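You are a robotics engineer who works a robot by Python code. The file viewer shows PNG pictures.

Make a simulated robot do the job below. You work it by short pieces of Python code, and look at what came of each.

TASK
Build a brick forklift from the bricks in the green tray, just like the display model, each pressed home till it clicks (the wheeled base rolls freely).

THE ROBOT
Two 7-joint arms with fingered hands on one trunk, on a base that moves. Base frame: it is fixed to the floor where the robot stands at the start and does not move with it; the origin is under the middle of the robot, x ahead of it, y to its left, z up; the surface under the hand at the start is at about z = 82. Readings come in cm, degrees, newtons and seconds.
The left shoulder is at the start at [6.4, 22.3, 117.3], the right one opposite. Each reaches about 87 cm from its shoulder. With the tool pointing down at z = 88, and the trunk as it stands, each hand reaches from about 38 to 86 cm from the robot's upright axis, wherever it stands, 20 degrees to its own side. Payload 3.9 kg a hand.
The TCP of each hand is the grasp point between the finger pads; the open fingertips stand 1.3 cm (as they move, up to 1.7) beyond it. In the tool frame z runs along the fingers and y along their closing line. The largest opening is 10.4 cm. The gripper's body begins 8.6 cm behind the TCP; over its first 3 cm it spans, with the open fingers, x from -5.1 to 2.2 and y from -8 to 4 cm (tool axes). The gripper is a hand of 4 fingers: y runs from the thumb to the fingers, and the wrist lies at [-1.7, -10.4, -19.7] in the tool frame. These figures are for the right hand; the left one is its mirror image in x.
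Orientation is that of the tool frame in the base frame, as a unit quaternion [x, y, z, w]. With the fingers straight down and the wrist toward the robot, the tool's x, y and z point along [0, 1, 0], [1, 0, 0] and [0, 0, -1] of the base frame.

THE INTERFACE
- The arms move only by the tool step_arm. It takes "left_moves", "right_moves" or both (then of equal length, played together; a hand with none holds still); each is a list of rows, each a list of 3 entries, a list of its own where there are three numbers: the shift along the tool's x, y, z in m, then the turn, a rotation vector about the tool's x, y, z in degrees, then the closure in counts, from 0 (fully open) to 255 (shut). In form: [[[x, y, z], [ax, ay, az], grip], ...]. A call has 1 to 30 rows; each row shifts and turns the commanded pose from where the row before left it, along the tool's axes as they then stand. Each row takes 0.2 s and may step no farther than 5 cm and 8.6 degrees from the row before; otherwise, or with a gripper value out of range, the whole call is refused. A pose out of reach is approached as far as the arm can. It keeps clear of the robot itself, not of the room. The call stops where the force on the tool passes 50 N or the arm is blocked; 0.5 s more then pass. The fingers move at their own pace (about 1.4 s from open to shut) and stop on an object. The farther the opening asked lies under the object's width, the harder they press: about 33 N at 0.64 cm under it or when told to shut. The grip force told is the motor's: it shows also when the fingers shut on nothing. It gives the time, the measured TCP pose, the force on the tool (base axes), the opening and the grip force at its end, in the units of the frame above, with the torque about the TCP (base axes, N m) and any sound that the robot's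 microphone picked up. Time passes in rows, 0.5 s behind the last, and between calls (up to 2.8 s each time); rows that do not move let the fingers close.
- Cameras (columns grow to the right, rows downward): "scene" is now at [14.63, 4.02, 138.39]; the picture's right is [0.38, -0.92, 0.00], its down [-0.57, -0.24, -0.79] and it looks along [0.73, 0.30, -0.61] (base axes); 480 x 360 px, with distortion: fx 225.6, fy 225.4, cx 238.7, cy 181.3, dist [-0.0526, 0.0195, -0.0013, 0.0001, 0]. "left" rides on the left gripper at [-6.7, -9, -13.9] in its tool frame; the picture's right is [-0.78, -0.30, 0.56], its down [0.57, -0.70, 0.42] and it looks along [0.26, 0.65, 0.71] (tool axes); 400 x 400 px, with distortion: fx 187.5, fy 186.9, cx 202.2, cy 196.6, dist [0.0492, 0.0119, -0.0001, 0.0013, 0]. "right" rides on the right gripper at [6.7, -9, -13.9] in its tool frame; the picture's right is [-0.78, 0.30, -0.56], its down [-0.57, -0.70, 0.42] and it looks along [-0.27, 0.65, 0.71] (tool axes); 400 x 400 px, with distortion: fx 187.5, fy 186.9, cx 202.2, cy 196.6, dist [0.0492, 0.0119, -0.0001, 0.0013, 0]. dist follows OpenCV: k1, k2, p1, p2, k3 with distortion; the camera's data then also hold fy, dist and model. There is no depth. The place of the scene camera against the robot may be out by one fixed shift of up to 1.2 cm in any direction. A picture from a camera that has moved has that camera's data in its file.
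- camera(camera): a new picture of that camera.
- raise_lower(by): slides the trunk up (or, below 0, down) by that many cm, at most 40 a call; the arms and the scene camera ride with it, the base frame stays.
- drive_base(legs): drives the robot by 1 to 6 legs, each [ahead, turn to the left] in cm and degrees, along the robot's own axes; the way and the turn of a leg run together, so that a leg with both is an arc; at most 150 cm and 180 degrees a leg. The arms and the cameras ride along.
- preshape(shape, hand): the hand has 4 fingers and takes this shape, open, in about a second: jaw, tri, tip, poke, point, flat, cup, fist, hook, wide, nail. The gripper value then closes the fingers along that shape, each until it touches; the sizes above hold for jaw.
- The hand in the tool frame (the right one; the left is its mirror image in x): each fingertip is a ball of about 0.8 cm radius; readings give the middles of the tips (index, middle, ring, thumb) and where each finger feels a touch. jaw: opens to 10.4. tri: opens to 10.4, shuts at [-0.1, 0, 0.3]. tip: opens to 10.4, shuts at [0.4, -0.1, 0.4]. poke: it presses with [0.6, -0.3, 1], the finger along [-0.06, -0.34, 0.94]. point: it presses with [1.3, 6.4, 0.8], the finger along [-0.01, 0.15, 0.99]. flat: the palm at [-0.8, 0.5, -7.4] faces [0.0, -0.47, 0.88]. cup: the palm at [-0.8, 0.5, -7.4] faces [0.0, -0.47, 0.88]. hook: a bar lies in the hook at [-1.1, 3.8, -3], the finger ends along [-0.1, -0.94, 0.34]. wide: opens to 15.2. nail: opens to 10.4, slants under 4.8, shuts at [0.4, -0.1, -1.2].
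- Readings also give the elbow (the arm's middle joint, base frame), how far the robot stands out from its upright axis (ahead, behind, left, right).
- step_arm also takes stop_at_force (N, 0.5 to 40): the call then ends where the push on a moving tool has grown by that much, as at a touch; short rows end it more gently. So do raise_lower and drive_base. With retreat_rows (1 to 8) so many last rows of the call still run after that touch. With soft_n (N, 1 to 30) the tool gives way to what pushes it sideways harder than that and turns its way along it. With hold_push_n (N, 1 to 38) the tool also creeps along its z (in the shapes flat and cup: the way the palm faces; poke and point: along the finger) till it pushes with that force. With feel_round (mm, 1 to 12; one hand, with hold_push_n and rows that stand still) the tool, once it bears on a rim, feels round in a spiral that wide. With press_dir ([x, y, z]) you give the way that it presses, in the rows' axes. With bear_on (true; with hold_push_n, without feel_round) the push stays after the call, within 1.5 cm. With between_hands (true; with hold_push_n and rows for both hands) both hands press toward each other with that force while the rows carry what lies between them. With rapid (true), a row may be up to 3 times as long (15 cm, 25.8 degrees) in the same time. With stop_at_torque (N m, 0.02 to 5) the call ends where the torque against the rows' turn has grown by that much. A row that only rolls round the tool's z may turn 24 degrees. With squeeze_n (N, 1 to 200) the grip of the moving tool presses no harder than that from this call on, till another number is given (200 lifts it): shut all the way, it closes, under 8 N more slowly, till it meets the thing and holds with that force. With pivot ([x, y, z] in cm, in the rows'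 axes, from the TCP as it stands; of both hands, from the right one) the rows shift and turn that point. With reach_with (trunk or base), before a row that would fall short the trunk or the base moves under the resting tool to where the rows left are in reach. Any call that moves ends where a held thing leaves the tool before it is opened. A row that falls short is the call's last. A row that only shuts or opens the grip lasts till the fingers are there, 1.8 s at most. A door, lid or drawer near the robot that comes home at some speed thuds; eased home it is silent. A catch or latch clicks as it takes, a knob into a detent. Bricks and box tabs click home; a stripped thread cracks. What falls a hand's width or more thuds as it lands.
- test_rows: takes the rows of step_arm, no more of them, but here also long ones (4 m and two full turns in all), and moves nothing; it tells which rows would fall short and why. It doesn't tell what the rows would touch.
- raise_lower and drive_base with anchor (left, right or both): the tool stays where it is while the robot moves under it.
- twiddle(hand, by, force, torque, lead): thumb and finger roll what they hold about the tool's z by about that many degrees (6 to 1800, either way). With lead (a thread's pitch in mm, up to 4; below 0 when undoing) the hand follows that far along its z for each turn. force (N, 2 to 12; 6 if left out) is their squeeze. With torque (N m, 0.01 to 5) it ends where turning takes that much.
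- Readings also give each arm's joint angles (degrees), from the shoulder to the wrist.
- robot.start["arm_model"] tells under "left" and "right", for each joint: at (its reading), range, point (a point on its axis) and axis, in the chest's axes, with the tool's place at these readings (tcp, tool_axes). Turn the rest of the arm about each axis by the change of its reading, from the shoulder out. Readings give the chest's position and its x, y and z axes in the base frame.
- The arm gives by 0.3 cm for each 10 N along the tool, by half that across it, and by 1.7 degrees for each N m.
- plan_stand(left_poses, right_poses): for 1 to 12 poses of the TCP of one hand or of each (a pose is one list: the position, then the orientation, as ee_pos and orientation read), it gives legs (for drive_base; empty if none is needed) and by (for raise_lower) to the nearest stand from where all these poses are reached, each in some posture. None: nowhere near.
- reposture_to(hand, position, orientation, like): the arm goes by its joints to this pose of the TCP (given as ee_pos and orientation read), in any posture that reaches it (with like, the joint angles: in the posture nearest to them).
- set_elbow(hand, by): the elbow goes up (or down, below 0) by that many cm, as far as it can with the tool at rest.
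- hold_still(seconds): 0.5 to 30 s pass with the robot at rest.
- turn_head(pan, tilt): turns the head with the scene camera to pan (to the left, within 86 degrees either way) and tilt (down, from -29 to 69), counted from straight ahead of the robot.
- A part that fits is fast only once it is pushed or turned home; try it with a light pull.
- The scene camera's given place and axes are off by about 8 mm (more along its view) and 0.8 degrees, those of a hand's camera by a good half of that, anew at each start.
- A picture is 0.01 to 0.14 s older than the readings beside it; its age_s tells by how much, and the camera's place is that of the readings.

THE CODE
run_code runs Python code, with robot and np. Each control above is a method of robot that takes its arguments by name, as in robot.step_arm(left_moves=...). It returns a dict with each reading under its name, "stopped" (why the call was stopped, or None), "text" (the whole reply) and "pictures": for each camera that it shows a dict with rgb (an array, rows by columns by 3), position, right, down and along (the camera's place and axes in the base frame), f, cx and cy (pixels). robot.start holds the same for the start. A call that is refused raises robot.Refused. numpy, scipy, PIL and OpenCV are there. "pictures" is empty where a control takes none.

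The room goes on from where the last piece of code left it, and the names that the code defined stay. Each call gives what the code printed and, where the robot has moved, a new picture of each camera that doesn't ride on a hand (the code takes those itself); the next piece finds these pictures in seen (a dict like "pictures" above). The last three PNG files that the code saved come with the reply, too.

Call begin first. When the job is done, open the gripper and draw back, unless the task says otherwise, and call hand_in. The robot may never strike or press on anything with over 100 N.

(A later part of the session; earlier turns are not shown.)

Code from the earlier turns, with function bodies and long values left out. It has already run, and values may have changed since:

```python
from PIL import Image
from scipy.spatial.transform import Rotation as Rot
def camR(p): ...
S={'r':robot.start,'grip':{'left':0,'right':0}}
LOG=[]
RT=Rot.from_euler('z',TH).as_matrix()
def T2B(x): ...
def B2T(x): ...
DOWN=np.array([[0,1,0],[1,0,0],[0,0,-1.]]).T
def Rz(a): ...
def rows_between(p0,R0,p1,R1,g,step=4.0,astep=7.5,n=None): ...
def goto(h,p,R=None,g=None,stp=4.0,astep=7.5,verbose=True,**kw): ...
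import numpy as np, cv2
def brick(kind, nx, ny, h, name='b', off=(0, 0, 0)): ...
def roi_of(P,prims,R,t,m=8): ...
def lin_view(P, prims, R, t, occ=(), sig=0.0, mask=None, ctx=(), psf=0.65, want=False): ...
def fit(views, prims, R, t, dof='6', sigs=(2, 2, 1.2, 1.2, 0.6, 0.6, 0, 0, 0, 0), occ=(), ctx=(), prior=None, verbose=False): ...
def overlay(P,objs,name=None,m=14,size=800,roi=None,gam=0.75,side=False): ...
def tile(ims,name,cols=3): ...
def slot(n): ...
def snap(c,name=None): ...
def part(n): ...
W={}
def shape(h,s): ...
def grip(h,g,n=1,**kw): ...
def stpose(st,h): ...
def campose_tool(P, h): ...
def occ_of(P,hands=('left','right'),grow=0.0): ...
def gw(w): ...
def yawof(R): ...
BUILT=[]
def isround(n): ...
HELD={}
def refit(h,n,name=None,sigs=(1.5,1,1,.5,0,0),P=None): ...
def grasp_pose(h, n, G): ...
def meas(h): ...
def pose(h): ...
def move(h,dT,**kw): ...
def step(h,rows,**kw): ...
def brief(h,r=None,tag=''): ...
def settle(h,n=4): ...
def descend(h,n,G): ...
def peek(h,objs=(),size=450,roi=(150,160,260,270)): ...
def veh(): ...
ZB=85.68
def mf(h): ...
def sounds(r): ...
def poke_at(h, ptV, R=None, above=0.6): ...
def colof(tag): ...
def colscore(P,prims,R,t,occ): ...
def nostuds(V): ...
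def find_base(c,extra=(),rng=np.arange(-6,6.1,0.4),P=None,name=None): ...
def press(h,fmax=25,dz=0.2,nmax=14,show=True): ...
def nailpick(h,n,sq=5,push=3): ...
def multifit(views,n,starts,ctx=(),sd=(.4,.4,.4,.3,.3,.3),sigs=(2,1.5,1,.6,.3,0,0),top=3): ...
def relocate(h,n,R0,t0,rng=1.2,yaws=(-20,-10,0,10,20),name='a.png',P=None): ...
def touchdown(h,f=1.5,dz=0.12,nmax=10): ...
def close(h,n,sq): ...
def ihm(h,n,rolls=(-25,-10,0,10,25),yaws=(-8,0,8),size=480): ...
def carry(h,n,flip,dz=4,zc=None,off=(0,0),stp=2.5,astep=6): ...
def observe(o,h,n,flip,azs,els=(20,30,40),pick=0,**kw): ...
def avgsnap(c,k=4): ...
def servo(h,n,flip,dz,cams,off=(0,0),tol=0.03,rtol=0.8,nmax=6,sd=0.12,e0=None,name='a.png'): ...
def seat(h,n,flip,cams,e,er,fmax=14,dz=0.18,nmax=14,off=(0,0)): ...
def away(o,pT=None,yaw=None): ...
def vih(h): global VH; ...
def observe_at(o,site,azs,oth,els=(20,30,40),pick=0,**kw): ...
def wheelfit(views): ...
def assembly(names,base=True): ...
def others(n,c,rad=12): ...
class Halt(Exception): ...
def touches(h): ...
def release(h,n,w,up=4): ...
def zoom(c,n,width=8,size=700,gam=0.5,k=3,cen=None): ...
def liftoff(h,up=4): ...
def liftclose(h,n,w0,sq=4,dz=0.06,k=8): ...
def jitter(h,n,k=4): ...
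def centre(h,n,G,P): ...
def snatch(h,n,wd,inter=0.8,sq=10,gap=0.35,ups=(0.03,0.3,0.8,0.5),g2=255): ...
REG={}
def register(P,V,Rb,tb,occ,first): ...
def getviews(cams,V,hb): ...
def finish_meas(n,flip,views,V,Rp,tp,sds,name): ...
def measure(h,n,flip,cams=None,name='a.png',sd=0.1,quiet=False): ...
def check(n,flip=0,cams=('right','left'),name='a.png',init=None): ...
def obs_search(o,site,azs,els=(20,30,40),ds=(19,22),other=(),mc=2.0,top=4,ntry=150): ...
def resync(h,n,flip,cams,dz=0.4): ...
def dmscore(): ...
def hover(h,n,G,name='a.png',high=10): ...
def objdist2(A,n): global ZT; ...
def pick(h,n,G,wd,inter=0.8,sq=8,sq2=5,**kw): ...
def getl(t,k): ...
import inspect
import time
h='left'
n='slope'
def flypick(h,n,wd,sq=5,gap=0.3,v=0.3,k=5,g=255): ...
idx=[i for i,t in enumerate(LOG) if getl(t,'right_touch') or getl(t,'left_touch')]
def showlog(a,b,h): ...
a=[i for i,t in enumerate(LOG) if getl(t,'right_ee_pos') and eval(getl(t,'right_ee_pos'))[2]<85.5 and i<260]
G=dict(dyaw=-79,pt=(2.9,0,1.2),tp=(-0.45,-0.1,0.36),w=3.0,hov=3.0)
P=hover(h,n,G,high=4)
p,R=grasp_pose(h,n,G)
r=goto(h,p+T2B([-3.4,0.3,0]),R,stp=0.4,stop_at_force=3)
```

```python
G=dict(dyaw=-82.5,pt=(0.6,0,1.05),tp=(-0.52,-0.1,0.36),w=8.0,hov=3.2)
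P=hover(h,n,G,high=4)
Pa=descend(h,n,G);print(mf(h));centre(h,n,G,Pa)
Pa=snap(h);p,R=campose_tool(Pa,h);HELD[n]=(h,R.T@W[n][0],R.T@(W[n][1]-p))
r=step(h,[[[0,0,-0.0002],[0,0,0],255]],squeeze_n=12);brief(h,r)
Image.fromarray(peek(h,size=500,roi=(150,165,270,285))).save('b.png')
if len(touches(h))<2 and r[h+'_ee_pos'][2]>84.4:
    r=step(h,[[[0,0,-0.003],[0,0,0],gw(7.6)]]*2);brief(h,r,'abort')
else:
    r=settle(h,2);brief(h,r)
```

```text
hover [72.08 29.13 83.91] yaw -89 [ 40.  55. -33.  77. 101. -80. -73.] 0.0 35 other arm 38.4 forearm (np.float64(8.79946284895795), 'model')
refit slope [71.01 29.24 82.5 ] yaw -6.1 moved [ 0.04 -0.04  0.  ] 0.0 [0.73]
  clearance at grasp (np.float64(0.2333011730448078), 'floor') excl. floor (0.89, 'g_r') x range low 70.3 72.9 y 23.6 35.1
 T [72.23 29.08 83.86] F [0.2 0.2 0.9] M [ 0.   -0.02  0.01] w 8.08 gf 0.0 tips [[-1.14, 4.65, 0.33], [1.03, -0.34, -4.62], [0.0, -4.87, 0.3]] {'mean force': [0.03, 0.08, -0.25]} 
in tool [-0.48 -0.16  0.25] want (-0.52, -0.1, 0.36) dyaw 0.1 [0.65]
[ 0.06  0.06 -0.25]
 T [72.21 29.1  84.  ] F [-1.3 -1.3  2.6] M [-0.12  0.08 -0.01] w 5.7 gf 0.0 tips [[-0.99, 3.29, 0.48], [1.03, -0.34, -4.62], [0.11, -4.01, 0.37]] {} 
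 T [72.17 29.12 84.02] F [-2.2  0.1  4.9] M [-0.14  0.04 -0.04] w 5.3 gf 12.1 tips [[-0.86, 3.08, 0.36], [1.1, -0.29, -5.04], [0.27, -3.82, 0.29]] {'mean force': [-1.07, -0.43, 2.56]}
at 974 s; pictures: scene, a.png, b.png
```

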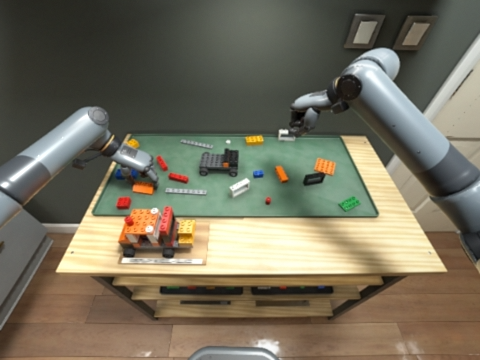

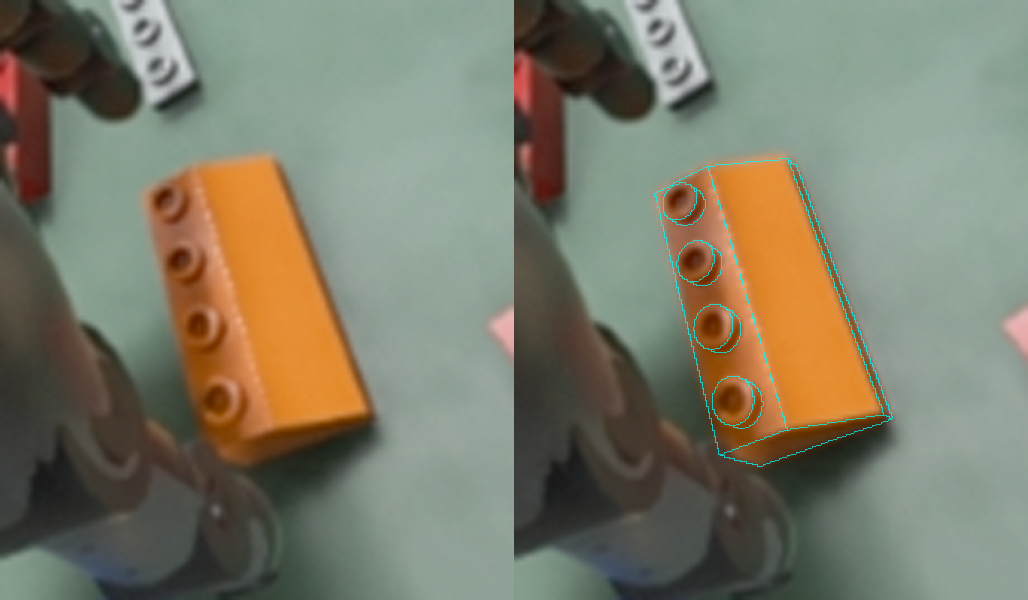

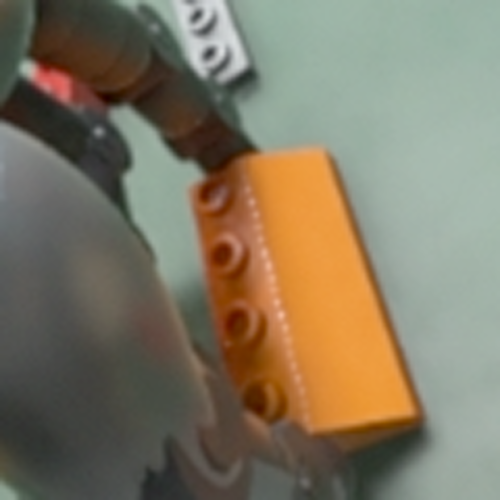

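```python
R=pose(h)[1]
r=step(h,[[(R.T@[0,0,u/100]).tolist(),[0,0,0],255] for u in (0.8,0.8)],squeeze_n=12);brief(h,r)
if r[h+'_gripper_width']<4.2:
    step(h,[[(R.T@[0,0,0.01]).tolist(),[0,0,0],gw(5)]]*2);print('missed')
else: r=settle(h,3);brief(h,r)
Image.fromarray(ihm(h,n,rolls=(0,),yaws=(-3,3))).save('a.png')
```

```text
T [72.08 29.09 85.46] F [-0.  -0.6  0.3] M [-0.04  0.01  0.02] w 4.98 gf 12.4 tips [[-0.86, 3.08, 0.36], [1.14, -0.21, -5.68], [0.25, -3.65, 0.3]] {'touch': [[-0.89, 2.73, 0.36], None, None, [0.07, -3.53, 0.24]]} 
 T [72.09 29.11 85.43] F [ 0.9 -0.4  0.3] M [-0.   -0.01  0.01] w 4.98 gf 12.0 tips [[-0.86, 3.08, 0.36], [1.14, -0.21, -5.68], [0.25, -3.65, 0.3]] {'mean force': [0.17, 0.12, 0.03], 'touch': [[-0.91, 2.81, 0.45], None, None, [0.07, -3.52, 0.29]]} 
  ih 0.68 [-0.8  -0.11  2.02] [2.7 2.2 1. ] z 83.60
  ih 0.68 [-0.8  -0.11  2.04] [2.1 1.8 1.3] z 83.58
at 976 s; pictures: scene, a.png
```

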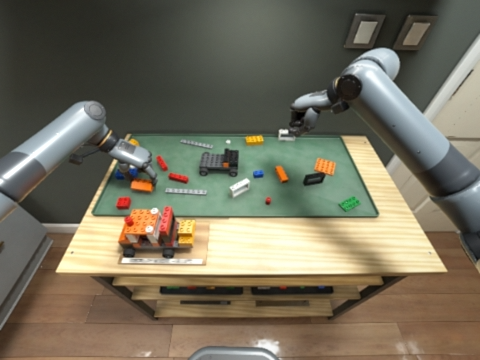

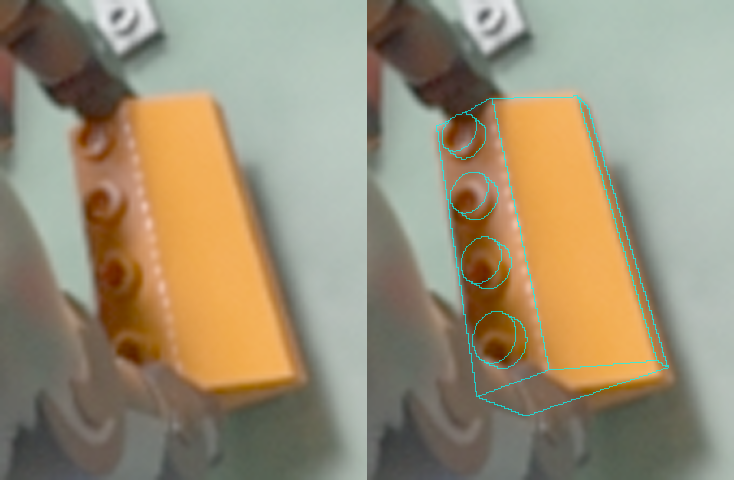

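```python
def ihs(h,n,ts,rots=((0,0,0),),size=520,k=2,sd=(.25,.25,.25,.2,.2,.2)):
    P=avgsnap(h,k);P['occ']=occ_of(P);p,R=campose_tool(P,h);_,Rt0,tt0=HELD[n]
    st=[(R@Rot.from_rotvec(a,degrees=True).as_matrix()@Rt0,p+R@np.array(t,float)) for a in rots for t in ts]
    res=multifit([P],n,st,sd=sd);Rn=(Rz(G['dyaw'])@DOWN@G.get('tilt',np.eye(3))).T
    for sc,R2,t2 in res[:3]: print('  ih %.2f'%sc,R.T@(t2-p),np.degrees(Rot.from_matrix(R.T@R2@Rn.T).as_rotvec()).round(1),'z %.2f'%t2[2])
    sc,R2,t2=res[0];HELD[n]=(h,R.T@R2,R.T@(t2-p));return overlay(P,[(part(n),R2,t2)],m=15,size=size,gam=0.5,side=True)
move(h,[0,0,2],verbose=False);grip(h,255,squeeze_n=8);settle(h,3);brief(h)
Image.fromarray(ihs(h,n,[(-0.95,-0.42,1.5),(-0.9,-0.35,1.75)],rots=((-2,-2,0),(-2,8,0),(-2,-10,0)))).save('a.png')
```

```text
T [72.07 29.09 87.54] F [-0.   0.4 -0.2] M [-0.02 -0.    0.  ] w 5.1 gf 7.8 tips [[-0.86, 3.08, 0.36], [1.14, -0.21, -5.68], [0.19, -3.78, 0.27]] {'mean force': [-0.14, 0.34, -0.14], 'touch': [[-0.95, 2.8, 0.43], None, None, [0.27, -3.5, 0.27]]} 
  ih 0.69 [-0.81 -0.35  1.95] [-1.2  0.1  2.7] z 85.61
  ih 0.69 [-0.8  -0.34  1.97] [-1.3  0.3  2.8] z 85.59
  ih 0.69 [-0.9  -0.37  1.94] [-0.8 -5.4  2.8] z 85.62
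at 978 s; pictures: scene, a.png
```

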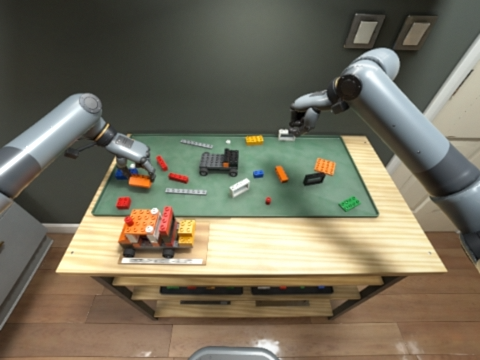

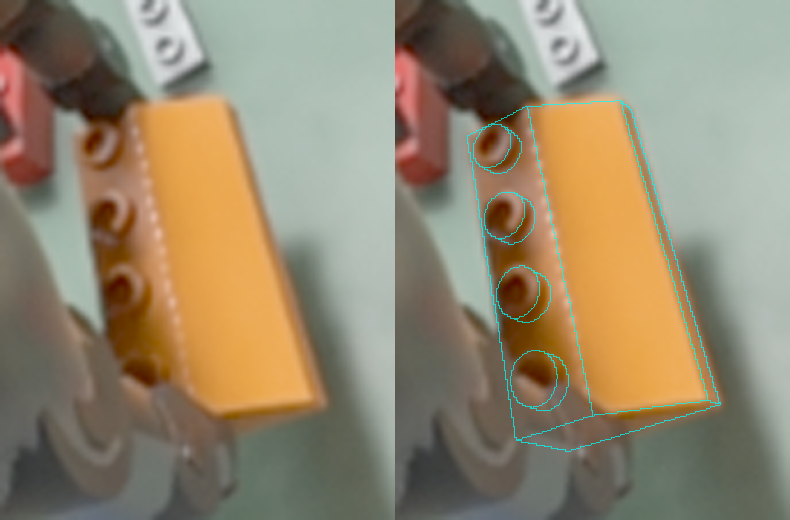

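```python
HELD[n]=(h,HELD[n][1],np.array([-0.9,-0.37,1.7]))
flip=0
carry(h,n,flip,dz=4,zc=94)
find_base(h,rng=np.arange(-1.2,1.3,0.4))
O=observe('right',h,n,flip,azs=(-135,-120,-105,-90),els=(20,30))
REG.clear()
e,er=measure(h,n,flip,['left','right'],sd=0.3)
```

```text
carry to [82.31  2.78 93.29] yaw 9 [ 64.  28. -59.  82.  34. -81.  71.] 0.0 34
  to other arm 4.3
 T [82.44  2.79 93.2 ] F [-0.1 -0.4  0. ] M [-0.02  0.02  0.  ] w 5.05 gf 8.3 tips [[-0.86, 3.08, 0.36], [1.14, -0.21, -5.68], [0.19, -3.78, 0.27]] {'mean force': [-0.13, -0.02, -0.17], 'touch': [[-0.87, 2.81, 0.39], None, None, [0.19, -3.52, 0.29]]} 
base [81.63  8.09 85.68] yaw 92.4 coarse 1.2 rolled [1.46 0.52] [0.42] col -324
[90.2 -6.6 85.2] (-105, 20, 19, 0.5, -0.45) hand 7.0 obj 4.2 [ 57.  18. -24.  42.  83. -50. -54.] 40
[88.5 -8.2 87.4] (-120, 20, 19, 0.5, -0.45) hand 5.7 obj 5.0 [ 42.  31. -37.  75.  57. -32. -18.] 54
[89.7 -7.2 86.1] (-105, 30, 19, 0.5, -0.45) hand 4.3 obj 4.9 [ 60.  20. -33.  45.  76. -53. -40.] 43
[87.1 -4.9 87. ] (-120, 20, 19, 0.4, -0.2) hand 5.7 obj 4.6 [ 42.  25. -28.  69.  79. -38. -36.] 48
obs [90.15 -6.55 85.22] elbow [ 47.86 -25.41 105.26]
  err [-1.46  0.15  4.06] rot [ 0.6  2.  -5.7] | base moved [-0.16  0.2 ] ih [-1.   -0.56  1.59] chg [-0.1  -0.19 -0.11] sc [0.43, 0.41] [0.79 0.77] disc [ 0.36 -0.53 -0.22]
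at 993 s; pictures: scene, a.png
```

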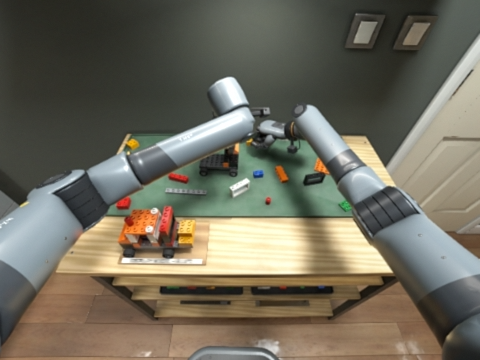

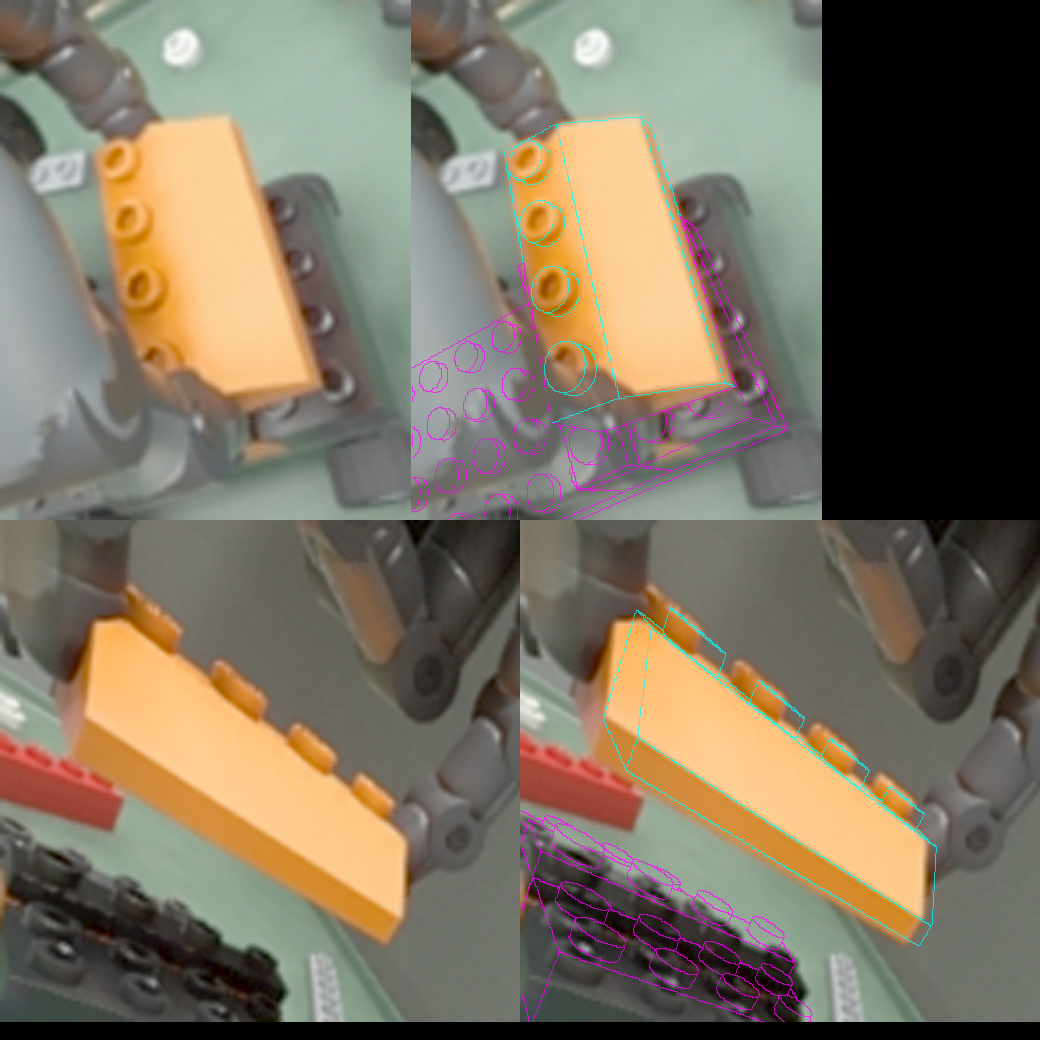

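```python
W['base']=(RT@Rz(89),T2B([82.1,6.65,ZB]));REG.clear()
HELD[n]=(h,HELD[n][1],np.array([-0.95,-0.45,1.6]))
Pl=snap('left');Pr=snap('right');V_=veh()
ims=[]
for P in (Pr,Pl):
    p,R=stpose(P['state'],h);occ=occ_of(P)+[(part(n),R@HELD[n][1],p+R@HELD[n][2])]
    R1,t1,inf=fit([P],V_,*W['base'],'xyyaw',sigs=(2,1.2,.6,0),occ=occ);print(B2T(t1),yawof(R1),inf['sc'])
    ims.append(overlay(P,[(V_,R1,t1)],m=10,size=560,gam=0.5,side=True))
tile(ims,'a.png',1)
```

```text
[82.08  6.43 85.68] 89.22696788739421 [0.61]
[82.14  6.54 85.68] 89.37853718828943 [0.59]
at 993 s; pictures: a.png
```

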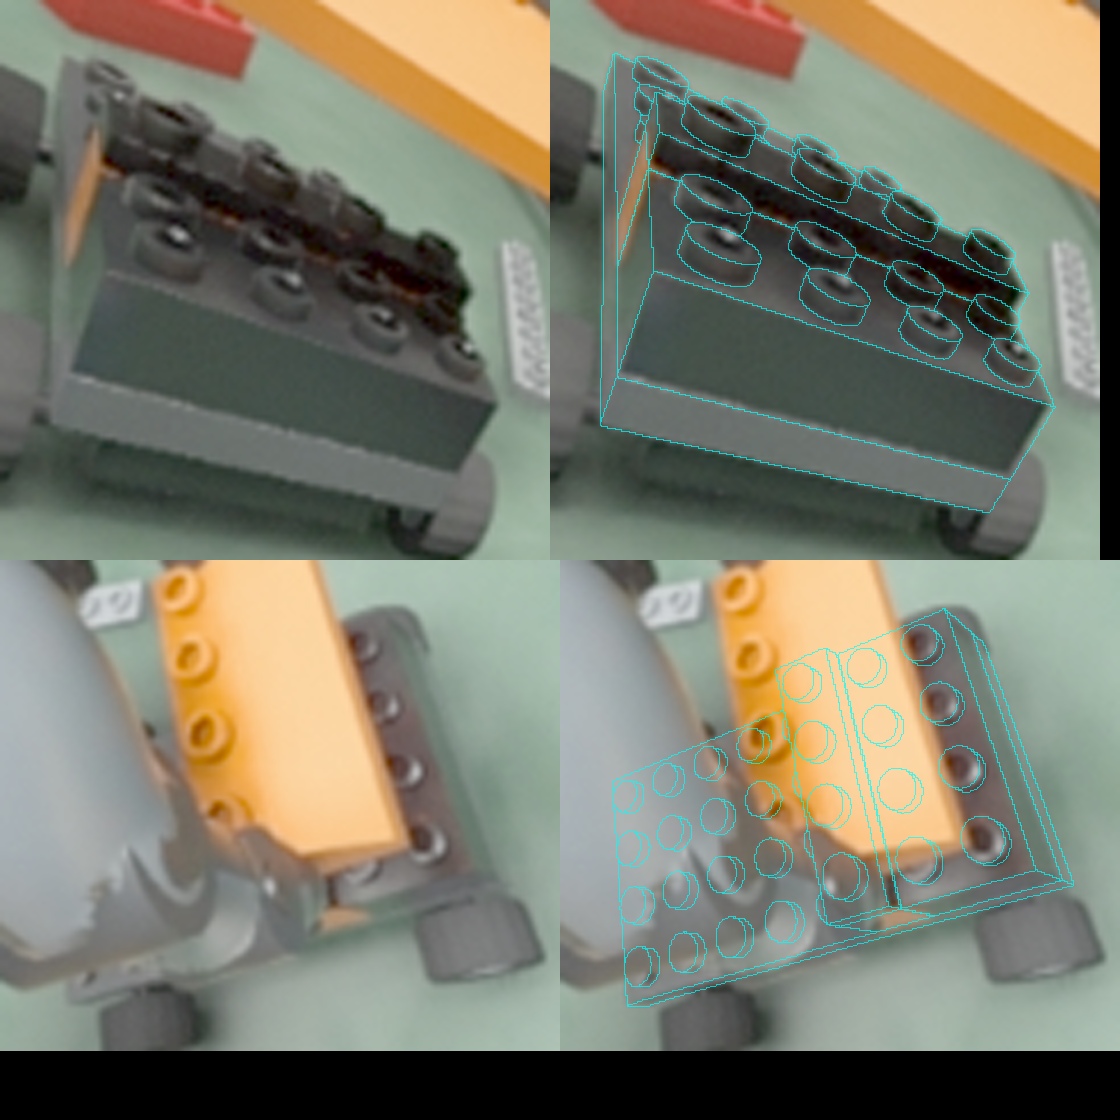

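```python
import dis,io
out=lin_view(Pr,V_,*W['base'],occ=occ_of(Pr))
print(type(out),[ (type(o),getattr(o,'shape',o)) for o in out])
print(inf.keys(),{k:getattr(v,'shape',v) for k,v in inf.items()})
def pseudo(f):
    cur=None;line=[]
    for ins in dis.get_instructions(f):
        ln=ins.positions.lineno
        if ln!=cur and ln is not None:
            if line: print(cur,' '.join(line))
            line=[];cur=ln
        if ins.opname.startswith(('LOAD_','STORE_','BINARY_OP','COMPARE_OP')) and 'code object' not in ins.argrepr and ins.argrepr: line.append(('=>' if ins.opname.startswith('STORE') else '')+ins.argrepr.replace('NULL + ','').replace('NULL|self + ','').replace(' + NULL|self','').replace(' + NULL',''))
    print(cur,' '.join(line))
pseudo(fit);print();pseudo(lin_view)
```

```text
<class 'tuple'> [(<class 'numpy.ndarray'>, (6, 6)), (<class 'numpy.ndarray'>, (6,)), (<class 'numpy.float32'>, ())]
dict_keys(['sc', 'last', 'H']) {'sc': (1,), 'last': (6,), 'H': (6, 6)}
140 (0, 1, 2, 3, 4, 5) (0, 1, 5) (0, 1, 2, 5) 0 1 (0, 1, 2) ('6', 'xyyaw', 'xyzyaw', 'xy', 'xyz') dof =>idx, R copy =>R np array t float =>t
141 sigs =>s
142 np zeros (6, 6) =>Hs np zeros 6 =>g =>scs
143 views =>P
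144 lin_view P, prims R, t list occ list P get 'occ' () + s, P get 'mask' ctx =>o
145 o scs append np nan
146 Hs o 0 += =>Hs, g o 1 += =>g, scs append o 2
147 prior
148 prior =>R0 =>t0 =>sd np diag 1 np array sd float 2 ** / 4 * =>Wp Hs Wp + =>Hs, g Wp np r_ t0 t - Rot from_matrix R0 R T @ as_rotvec @ + =>g
149 Hs np ix_ idx, idx np diag np array (2, 2, 2, 30, 30, 30.0) idx + =>Hh np zeros 6 =>d np linalg solve Hh g, idx 1.2 * d idx
150 max 1 np linalg norm d None 3 0.5 / np linalg norm d 3 None 0.15 / =>k d k /= =>d
151 t d None 3 + =>t Rot from_rotvec d 3 None as_matrix R @ =>R
152 verbose print s d None 3 np degrees d 3 None np round scs 2
153 R, t dict np round scs 2 d Hs ('sc', 'last', 'H')

93 roi_of P, prims R, t int 6 2 sig * + =>roi
94 roi
95 roi =>u0, v0 =>u1, v1 v1, v0 - u1, u0 - =>W =>H =>tags
96 render P, prims R, t list ctx + list occ + roi tags =>L =>Z =>O
97 O 0 == reshape H SS W SS mean (1, 3) =>own
98 own sum 15 bool(<)
99 O len ctx > reshape H SS W SS any (1, 3) =>oc
100 ndi distance_transform_edt own 0 == True ('return_indices',) =>dist =>iy =>ix
101 dist 2.5 1.5 sig * + <= astype np float32 =>w
102 mask oc oc mask, v0 v1 u0, u1 | =>bad
103 bad any w ndi distance_transform_edt bad 1.5 sig + > *= =>w
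104 0 w None 1 0 w -1 None 0 w None None None 1 0 w None None -1 None
105 w sum 30 bool(<)
106 14 =>cs iy cs // 40 * ix cs // + =>cell
107 np where L 0 == 100000 np repeat np repeat cell SS 0 SS 1 + L =>L
108 np unique L True ('return_inverse',) =>ids =>Li Li reshape L shape =>Li len ids =>K
109 np arange H SS * SS // None None None W * np arange W SS * SS // None + =>pix
110 np bincount pix K * Li + ravel H W * K * ('minlength',) reshape H W K SS 2 ** / astype np float32 =>Bs
111 np sqrt P 'rgb' v0, v1 u0, u1 astype np float32 8 + 20 * =>I
112 gb Bs np hypot psf, sig =>Bs gb I sig =>I
113 bad astype np float32 (Ellipsis, None) =>good 2.5 1.5 sig * + =>sh gb good sh 0.0001 + =>den
114 den good sh =>hp
115 w 0 > =>m hp Bs m =>A hp I m =>y np ones len y np float32 =>ww
116 Bs m T I m @ 0.001 I m mean 0 * + Bs m sum 0 None None None 0.001 + / =>mu
117 range 3 =>it
118 A ww None None None * =>Aw Aw T A @ 0.03 np eye K np float32 ('dtype',) * + =>N
119 np linalg solve N Aw T y @ 0.03 mu * + =>c y A c @ - =>r r r * sum 1 =>r2
120 max np median r2 4 * 12.0 =>s2 1 1 r2 s2 / + / astype np float32 =>ww
121 Bs c @ astype np float32 =>Mi
122 cv2 Sobel Mi cv2 CV_32F 1 0 1 ('ksize',) 2 / =>gx cv2 Sobel Mi cv2 CV_32F 0 1 1 ('ksize',) 2 / =>gy
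123 np where O 0 == Z 1000000000.0 reshape H SS W SS min (1, 3) iy ix =>Zo
124 len ctx
125 O 0 > O len ctx <= & reshape H SS W SS mean (1, 3) =>cx np clip 1 dist 1 - sig - 1.5 / - 0 1 (Ellipsis, None) =>fade
126 gx fade * =>gx gy fade * =>gy
127 raygrid P v0 SS * 1 + v1 SS * SS u0 SS * 1 + u1 SS * SS =>G G Zo (Ellipsis, None) * reshape -1 3 camR P @ P 'position' + =>X
128 proj P X =>uv =>Js
129 range 6 =>k
130 np eye 3 k 3 % =>e k 3 bool(<) e np cross e X t - =>dX
131 proj P X 0.001 dX * + uv - 0.001 / reshape H W 2 astype np float32 =>fl np clip fl -500 500 =>fl
132 Js append hp gx fl Ellipsis None 1 * gy fl Ellipsis 1 None * + m
133 np stack Js -1 =>J
134 J reshape len y 18 =>Jf A ww None None None * =>Aw Jf A np linalg solve Aw T A @ 0.03 np eye K * + Aw T Jf @ @ - =>Jf Jf reshape -1 3 6 =>J
135 J ww None None None None * =>Jw np einsum 'nci,ncj->ij' Jw J s2 / =>Hs np einsum 'nci,nc->i' Jw r s2 / =>g
136 1 np sqrt r2 mean np sqrt y y * sum 1 mean / - =>sc
137 want Hs g sc Mi I w Hs g sc
at 993 s; pictures: none, as the robot has not moved
```

```python
def skew(v): return np.array([[0,-v[2],v[1]],[v[2],0,-v[0]],[-v[1],v[0],0]])
def pdiff(A,B): return np.r_[A[1]-B[1],Rot.from_matrix(A[0]@B[0].T).as_rotvec()]
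def padd(A,d): return (Rot.from_rotvec(d[3:]).as_matrix()@A[0],A[1]+d[:3])
CREG={}
def joint(n,flip,cams,rel=None,h=None,sd=0.12,sigs=(2,1.5,1,.6,.3,0,0,0),k=1,name='a.png',quiet=False,Ps=None,size=520):
    # cams[0] is the reference camera; rel = (R,t) of the part in the vehicle frame (first guess); h = the hand that holds it
    V=assembly([b for b in BUILT if b!=n]);pr=part(n);Ps=Ps or [avgsnap(c,k) for c in cams];B0=W['base'];X=[];N=len(Ps)
    for P in Ps:
        P['occ']=occ_of(P,grow=0.05)+others('base',B0[1]);c=P['cam'];C=camR(P)
        if c in CREG and np.linalg.norm(CREG[c][0]-P['position'])<0.45 and c!=h and np.linalg.norm(CREG[c][3]-B0[1])<0.3: X.append((C.T@CREG[c][1],P['position']+C.T@CREG[c][2]))
        else: X.append(B0)
    hp=None
    if h:
        i=[P['cam'] for P in Ps].index(h) if h in [P['cam'] for P in Ps] else None
        p,R=campose_tool(Ps[i],h) if i is not None else meas(h);hp=(R@HELD[n][1],p+R@HELD[n][2]);ih_=i;tool=(R,p)
        if rel is None: rel=(B0[0].T@hp[0],B0[0].T@(hp[1]-B0[1]))
    if rel is None: rel=(Rz(flip),slot(n)+[0,0,0.03])
    rel0=rel;PP=lambda x:(x[0]@rel[0],x[1]+x[0]@rel[1])
    for s in sigs:
        H=np.zeros((6*N+6,6*N+6));g=np.zeros(6*N+6);sc=[]
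        def add(J,Hh,gg):
            nonlocal H,g;H+=J.T@Hh@J;g+=J.T@gg
        def pri(J,r,sd_): Wp=np.diag(4/np.array(sd_,float)**2);add(J,Wp,Wp@r)
        E=[np.eye(6*N+6)[6*i:6*i+6] for i in range(N+1)]
        for i,P in enumerate(Ps):
            pp=PP(X[i]);A=np.eye(6);A[:3,3:]=-skew(pp[1]-X[i][1]);Jp=A@E[i]+E[N]
            o=lin_view(P,V,*X[i],P['occ'],s,None,[(pr,*pp)]);o2=lin_view(P,pr,*pp,P['occ'],s,None,[(V,*X[i])])
            if o is not None: add(E[i],o[0],o[1])
            if o2 is not None: add(Jp,o2[0],o2[1])
            sc.append([round(float(q[2]),2) if q is not None else None for q in (o,o2)])
            pri(E[i],pdiff(B0,X[i]),(.8,.8,.25,.008,.008,.06))
            if i: pri(E[i]-E[0],pdiff(X[0],X[i]),(.3,.3,.3,.05,.05,.012))
            if hp is not None and i==ih_: pri(Jp,pdiff(hp,pp),(sd,)*3+(sd/3,)*3)
        if hp is None or ih_ is None: pri(E[N],pdiff((X[0][0]@rel0[0],X[0][1]+X[0][0]@rel0[1]),PP(X[0])),(.4,.4,.4,.1,.1,.1))
        if isround(n): H[-1,-1]+=1e5
        d=np.linalg.solve(H+np.diag([2,2,2,30,30,30.]*(N+1)),g)*1.2;D=d.reshape(-1,6);D/=max(1,np.linalg.norm(D[:,:3],axis=1).max()/.5,np.linalg.norm(D[:,3:],axis=1).max()/.15)
        pp=padd(PP(X[0]),D[N]);rel=(X[0][0].T@pp[0],X[0][0].T@(pp[1]-X[0][1]));X=[padd(X[i],D[i]) for i in range(N)]
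    cov=np.linalg.inv(H)[-6:,-6:];Rb=X[0][0];sdv=np.sqrt(np.diag(Rb.T@cov[:3,:3]@Rb))*2
    new=(RT@Rz(yawof(X[0][0])),np.r_[X[0][1][:2],ZB]);mv=new[0].T@(new[1]-B0[1]);W['base']=new
    for P,x in zip(Ps,X): C=camR(P);CREG[P['cam']]=(P['position'],C@x[0],C@(x[1]-P['position']),new[1])
    e=rel[1]-slot(n);er=np.degrees(Rot.from_matrix(rel[0]@Rz(flip).T).as_rotvec())
    if isround(n): er=np.degrees(np.cross([0,0,1],rel[0][:,2]))
    S['rel']=rel;S['X']=X;S['Ps']=Ps;S['sc']=sc;ch=''
    if hp is not None and ih_ is not None:
        pp=PP(X[ih_]);R,p=tool;ch=R.T@(pp[1]-p)-HELD[n][2];HELD[n]=(h,R.T@pp[0],R.T@(pp[1]-p))
    if name: tile([overlay(P,[(pr,*PP(x)),(V,*x)],roi=roi_of(P,pr,*PP(x),24),size=size,gam=0.55,side=True) for P,x in zip(Ps,X)],name,1)
    if not quiet: print('  err',e,'rot',er.round(1),'sd',sdv,'| veh',mv[:2],'ih',HELD[n][2] if h else '','chg',ch,'sc',sc)
    return e,er
W['base']=(RT@Rz(89.3),T2B([82.1,6.48,ZB]))
t0=time.time();cams=['right','left']
e,er=joint(n,flip,cams,h=h,sd=0.3);print(time.time()-t0)
e,er=joint(n,flip,cams,h=h,sd=0.2)
```

```text
err [-0.06  0.1   4.12] rot [1.1 2.6 0.3] sd [0.02 0.01 0.01] | veh [ 0.19 -0.01] ih [-0.96 -0.5   1.73] chg [-0.01 -0.05  0.13] sc [[0.65, 0.84], [0.67, 0.81]]
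7.504286766052246
  err [-0.1   0.11  4.12] rot [1.2 2.8 0.4] sd [0.02 0.01 0.01] | veh [-0.  0.] ih [-0.98 -0.51  1.71] chg [-0.01 -0.01 -0.02] sc [[0.65, 0.84], [0.68, 0.81]]
at 993 s; pictures: a.png
```

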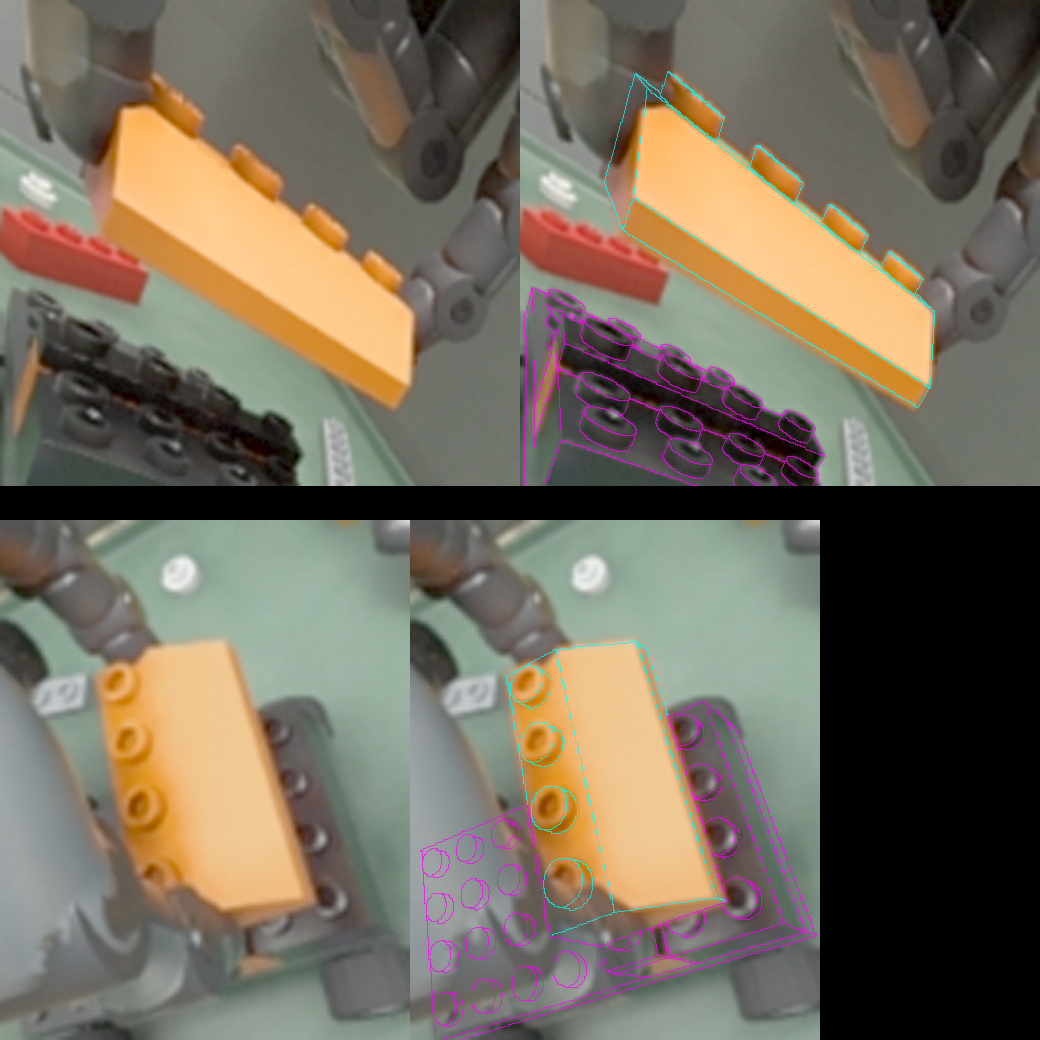

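```python
_brick0=brick
SLP=[0.64,0.0]
def brick(kind,nx,ny,h,name='b',off=(0,0,0)):
    P=_brick0(kind,nx,ny,h,name,off)
    if kind=='slope':
        q=dict(P[0]);N=q['N'].copy();D=q['D'].copy();a=np.array([-1.59,0,SLP[0]])+off;b=np.array([SLP[1],0,1.92])+off;d=b-a;nn=np.array([-d[2],0,d[0]]);nn/=np.linalg.norm(nn)
        N[6]=nn;D[6]=nn@a;q['N']=N;q['D']=D;P=[q]+list(P[1:])
    return P
Ps=S['Ps']
for lip,rd in ((0.55,0),(0.64,0),(0.72,0),(0.64,0.08),(0.64,-0.08)):
    SLP[:]=[lip,rd];print(lip,rd,end='');joint(n,flip,cams,h=h,sd=0.3,Ps=Ps,name=None,sigs=(1,.5,0,0,0))
```

```text
0.55 0  err [-0.12  0.11  4.11] rot [1.1 2.8 0.7] sd [0.02 0.01 0.01] | veh [-0.  0.] ih [-0.98 -0.51  1.72] chg [-0.  0.  0.] sc [[0.65, 0.81], [0.68, 0.81]]
0.64 0  err [-0.11  0.12  4.09] rot [1.2 1.1 0.7] sd [0.02 0.01 0.01] | veh [ 0.01 -0.  ] ih [-0.97 -0.53  1.68] chg [ 0.01 -0.02 -0.04] sc [[0.65, 0.85], [0.69, 0.82]]
0.72 0  err [-0.09  0.14  4.07] rot [ 1.1 -0.9  0.9] sd [0.02 0.01 0.01] | veh [ 0.01 -0.  ] ih [-0.95 -0.55  1.65] chg [ 0.01 -0.01 -0.03] sc [[0.65, 0.84], [0.69, 0.82]]
0.64 0.08  err [-0.11  0.13  4.1 ] rot [1.2 0.6 0.8] sd [0.02 0.01 0.01] | veh [-0.01  0.  ] ih [-0.96 -0.53  1.67] chg [-0.01  0.01  0.02] sc [[0.65, 0.86], [0.68, 0.82]]
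0.64 -0.08  err [-0.11  0.13  4.1 ] rot [1.2 0.7 0.7] sd [0.02 0.01 0.01] | veh [-0.  0.] ih [-0.96 -0.53  1.69] chg [0.   0.   0.02] sc [[0.65, 0.86], [0.68, 0.82]]
at 993 s; pictures: none, as the robot has not moved
```

```python
SLP[:]=[0.64,0.0]
def nudge(h,n,d,dr=(0,0,0),still=2,**kw):
    # shift the held part by d (vehicle axes, cm) and turn it by dr (deg) about its own origin
    Rb=W['base'][0];p,R=pose(h);c=p+R@HELD[n][2];dR=Rot.from_rotvec(Rb@np.radians(dr)).as_matrix()
    p2=c+Rb@np.array(d,float)+dR@(p-c);g=S['grip'][h]
    rows=rows_between(p,R,p2,dR@R,g,1.0,3)+[[[0,0,0],[0,0,0],g]]*still
    return step(h,rows,**kw)
def servo2(h,n,flip,cams,dz,e,er,off=(0,0),tol=0.03,rtol=(0.8,0.8,0.4),nmax=6,ztol=0.08,sd=0.08):
    tg=np.array([off[0],off[1],dz]);rtol=np.array(rtol)
    for i in range(nmax):
        d=tg-e;dr=-er*np.where(np.abs(er)>rtol*0.7,0.85,0);d=d*np.where(np.abs(d)<0.12,0.75,0.95)
        d[:2]*=np.abs(tg-e)[:2]>tol*0.5
        r=nudge(h,n,d,dr,still=3);F=mf(h)
        rel=(Rot.from_rotvec(np.radians(dr)).as_matrix()@S['rel'][0],S['rel'][1]+d)
        e,er=joint(n,flip,cams,rel=rel,h=h,sd=sd,sigs=(1.5,1,.5,0,0,0) if np.abs(d).max()>0.3 else (1,.5,0,0,0),name='a.png')
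        if F[2]>1.2 or r['stopped']: print('  contact',F,r['stopped']);break
        if np.abs(e[:2]-off).max()<=tol and abs(e[2]-dz)<ztol and (np.abs(er)<rtol).all(): break
    return e,er
e,er=joint(n,flip,cams,h=h,sd=0.3,sigs=(1,.5,0,0),name=None)
e,er=servo2(h,n,flip,cams,1.4,e,er,off=(-0.12,0),tol=0.08,nmax=2,ztol=0.2)
e,er=servo2(h,n,flip,cams,0.6,e,er,off=(-0.12,0),tol=0.05,nmax=3)
```

```text
err [-0.12  0.12  4.09] rot [1.2 0.8 0.8] sd [0.02 0.01 0.01] | veh [-0.  0.] ih [-0.96 -0.53  1.68] chg [-0.  0. -0.] sc [[0.65, 0.85], [0.68, 0.82]]
  err [-0.18  0.07  1.64] rot [ 0.5 -1.1 -0.7] sd [0.02 0.01 0.01] | veh [ 0.01 -0.01] ih [-0.91 -0.55  1.66] chg [ 0.05 -0.02 -0.02] sc [[0.64, 0.82], [0.73, 0.82]]
  err [-0.06  0.    1.43] rot [ 0.7 -0.4 -0.4] sd [0.02 0.01 0.01] | veh [ 0.14 -0.01] ih [-0.91 -0.54  1.66] chg [ 0.    0.01 -0.01] sc [[0.61, 0.83], [0.74, 0.82]]
  err [-0.15  0.    0.67] rot [ 0.1  2.3 -0.3] sd [0.02 0.01 0.01] | veh [0.05 0.01] ih [-0.95 -0.56  1.6 ] chg [-0.04 -0.02 -0.06] sc [[0.67, 0.83], [0.72, 0.81]]
  err [-0.39  0.08  0.8 ] rot [-0.4  2.  -0.8] sd [0.03 0.01 0.02] | veh [ 0.16 -0.04] ih [-0.83 -0.43  1.61] chg [0.12 0.13 0.01] sc [[0.67, 0.82], [0.54, 0.73]]
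  err [-0.36  0.08  0.73] rot [-0.3  2.4 -0.5] sd [0.03 0.01 0.02] | veh [ 0.17 -0.06] ih [-0.78 -0.26  1.67] chg [0.05 0.16 0.05] sc [[0.68, 0.81], [0.55, 0.72]]
  contact [ 0.12 -0.16  3.26] None
at 998 s; pictures: scene, a.png
```

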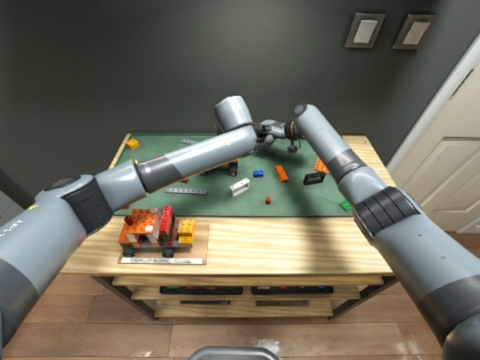

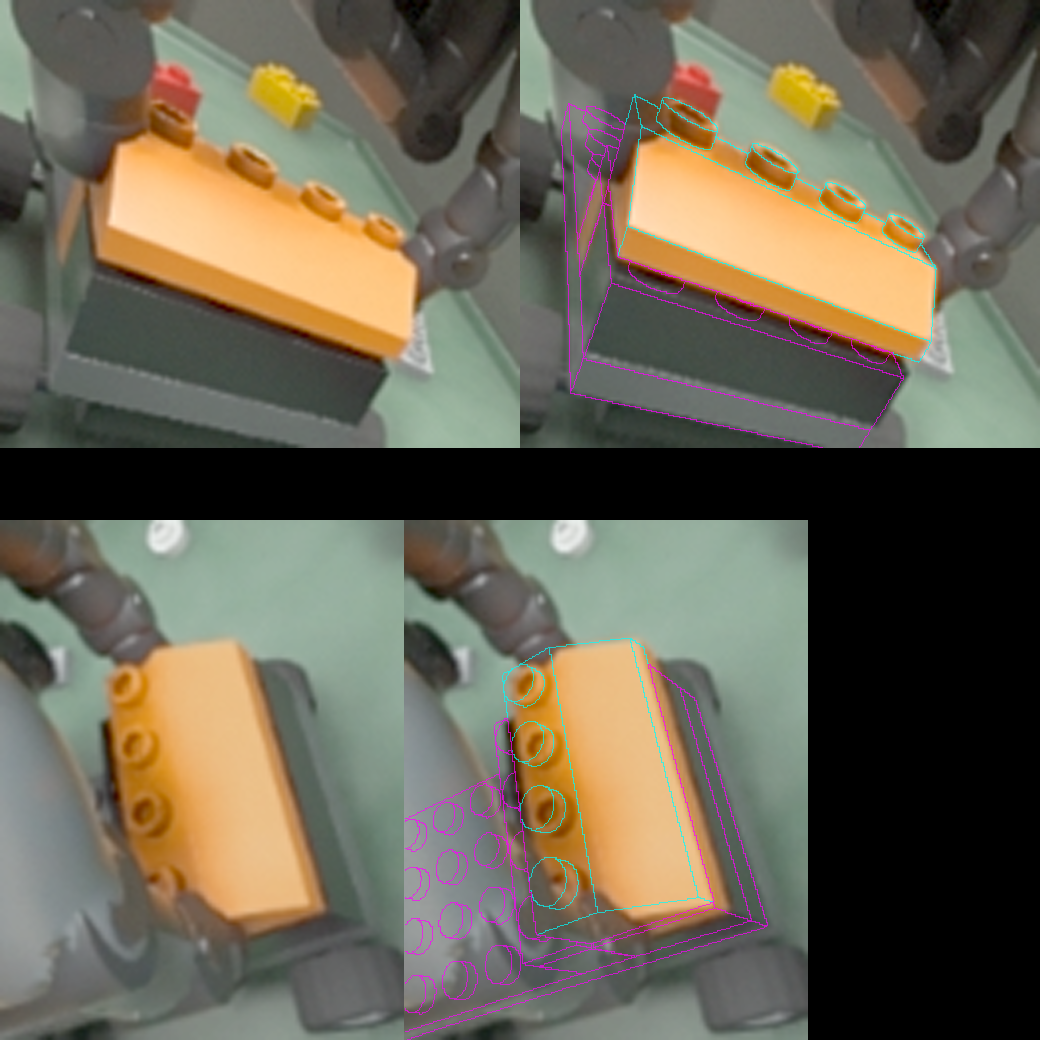

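```python
src=inspect.getsource(joint)
src=src.replace("        if rel is None: rel=(B0[0].T@hp[0],B0[0].T@(hp[1]-B0[1]))\n","        if rel is None: rel=(B0[0].T@hp[0],B0[0].T@(hp[1]-B0[1]))\n        elif i is not None: X[i]=(hp[0]@rel[0].T,hp[1]-hp[0]@rel[0].T@rel[1])\n")
SRC={'joint':src};exec(src)
nudge(h,n,[0,0,0.4],still=4);brief(h)
HELD[n]=(h,HELD[n][1],np.array([-0.93,-0.55,1.63]));CREG.clear()
Ps=[avgsnap(c,2) for c in cams]
P=Ps[0];p,R=stpose(P['state'],h);occ=occ_of(P)+[(part(n),R@HELD[n][1],p+R@HELD[n][2])]
R1,t1,inf=fit([P],veh(),*W['base'],'xyyaw',sigs=(3,2,1.2,.6,0),occ=occ);print(B2T(t1),yawof(R1),inf['sc']);W['base']=(R1,t1)
e,er=joint(n,flip,cams,h=h,sd=0.3,sigs=(3,3,2,2,1.5,1,.6,.3,0,0),Ps=Ps)
```

```text
T [82.49  3.01 89.71] F [-0.4  0.1  0.2] M [ 0.03 -0.01 -0.02] w 5.15 gf 8.0 tips [[-0.98, 2.95, 0.43], [1.14, -0.21, -5.68], [0.16, -3.85, 0.29]] {'mean force': [0.0, 0.17, -0.68], 'touch': [[-0.96, 2.78, 0.36], None, None, [0.08, -3.48, 0.36]]} 
[82.13  6.7  85.68] 90.70586006200138 [0.62]
  err [-0.12  0.04  0.68] rot [-0.5 -0.2 -0.3] sd [0.02 0.01 0.01] | veh [ 0.35 -0.02] ih [-0.99 -0.55  1.67] chg [-0.06  0.    0.04] sc [[0.71, 0.82], [0.75, 0.81]]
at 1000 s; pictures: scene, a.png
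```

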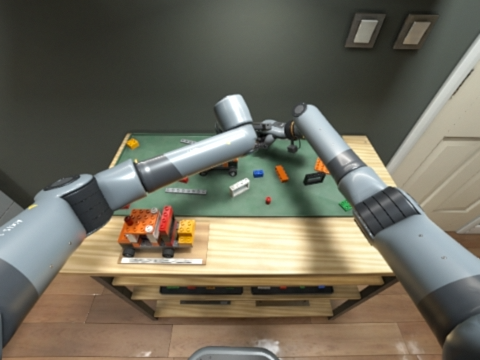

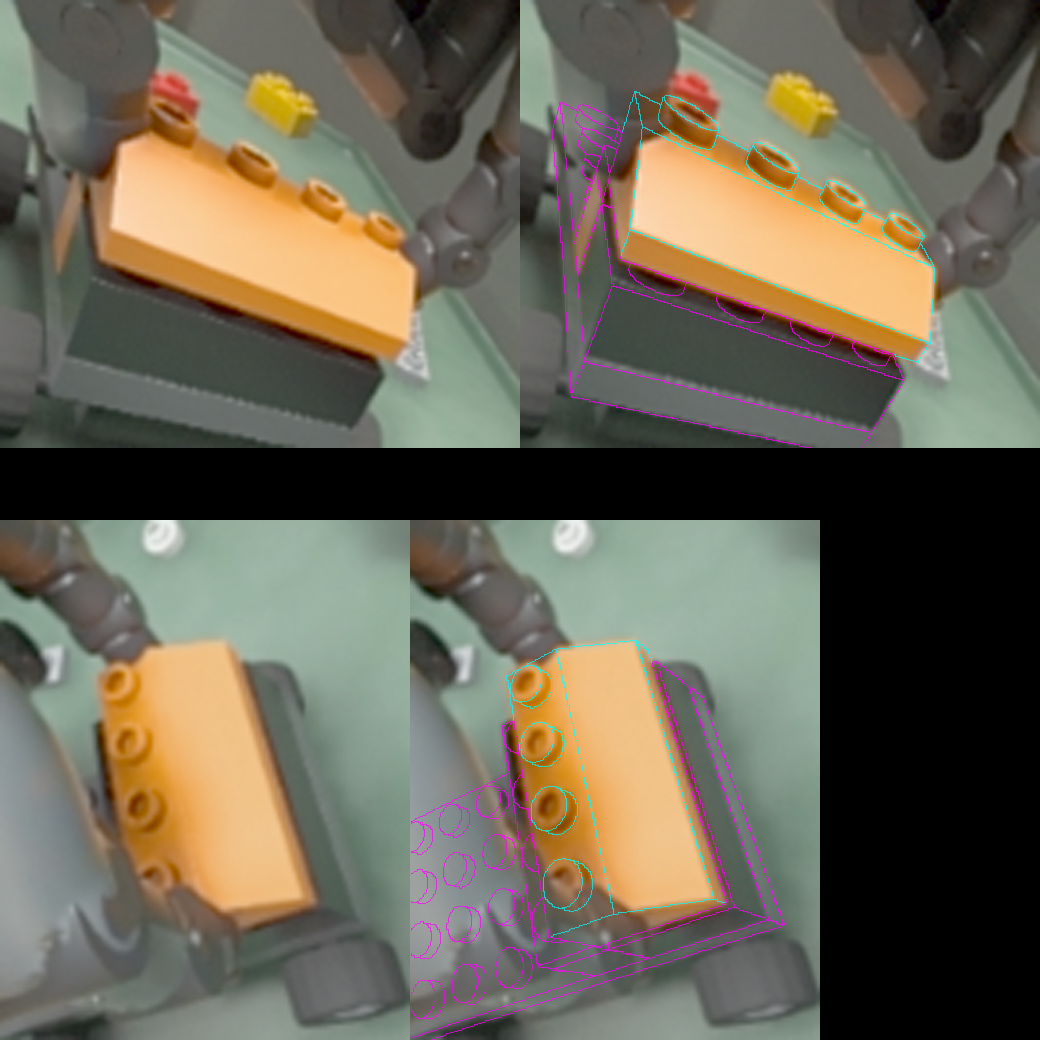

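```python
def J(sigs=(2,1.5,1,.5,0,0,0),d=(0,0,0),**kw):
    rel=(S['rel'][0],S['rel'][1]+np.array(d,float));return joint(n,flip,cams,rel=rel,h=h,sigs=sigs,**kw)
nudge(h,n,[0,0,0.3],still=4);print(mf(h));e,er=J(d=[0,0,0.3],name=None)
nudge(h,n,[-0.2,0,0],still=4);print(mf(h));e,er=J(d=[-0.2,0,0],name=None)
for i in range(4):
    dz=min(0.25,e[2]-0.4)
    nudge(h,n,[0,0,-dz],still=5);print(mf(h));e,er=J(d=[0,0,-dz])
    if mf(h)[2]>0.8 or e[2]<0.52: break
```

```text
[ 0.19  0.23 -0.42]
  err [-0.23  0.08  1.11] rot [-0.2 -0.3 -0.2] sd [0.01 0.01 0.01] | veh [ 0.15 -0.03] ih [-1.   -0.56  1.66] chg [-0.01 -0.01 -0.02] sc [[0.64, 0.79], [0.76, 0.81]]
[-0.26  0.05 -0.24]
  err [-0.51  0.07  1.19] rot [-0.4 -1.1 -0.3] sd [0.02 0.01 0.02] | veh [ 0.2  -0.02] ih [-1.   -0.56  1.63] chg [ 0.   -0.   -0.03] sc [[0.63, 0.79], [0.72, 0.8]]
[ 0.   -0.14 -0.18]
  err [-0.52  0.06  0.96] rot [-0.2 -0.8 -0.2] sd [0.02 0.01 0.02] | veh [ 0.02 -0.01] ih [-0.99 -0.56  1.65] chg [ 0.   -0.    0.02] sc [[0.68, 0.8], [0.69, 0.8]]
[ 0.44 -0.07  1.34]
  err [-0.51  0.04  0.81] rot [-0.4  2.2 -0.3] sd [0.02 0.01 0.01] | veh [-0.15  0.02] ih [-1.05 -0.57  1.6 ] chg [-0.06 -0.01 -0.05] sc [[0.67, 0.81], [0.68, 0.8]]
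at 1004 s; pictures: scene, a.png
```

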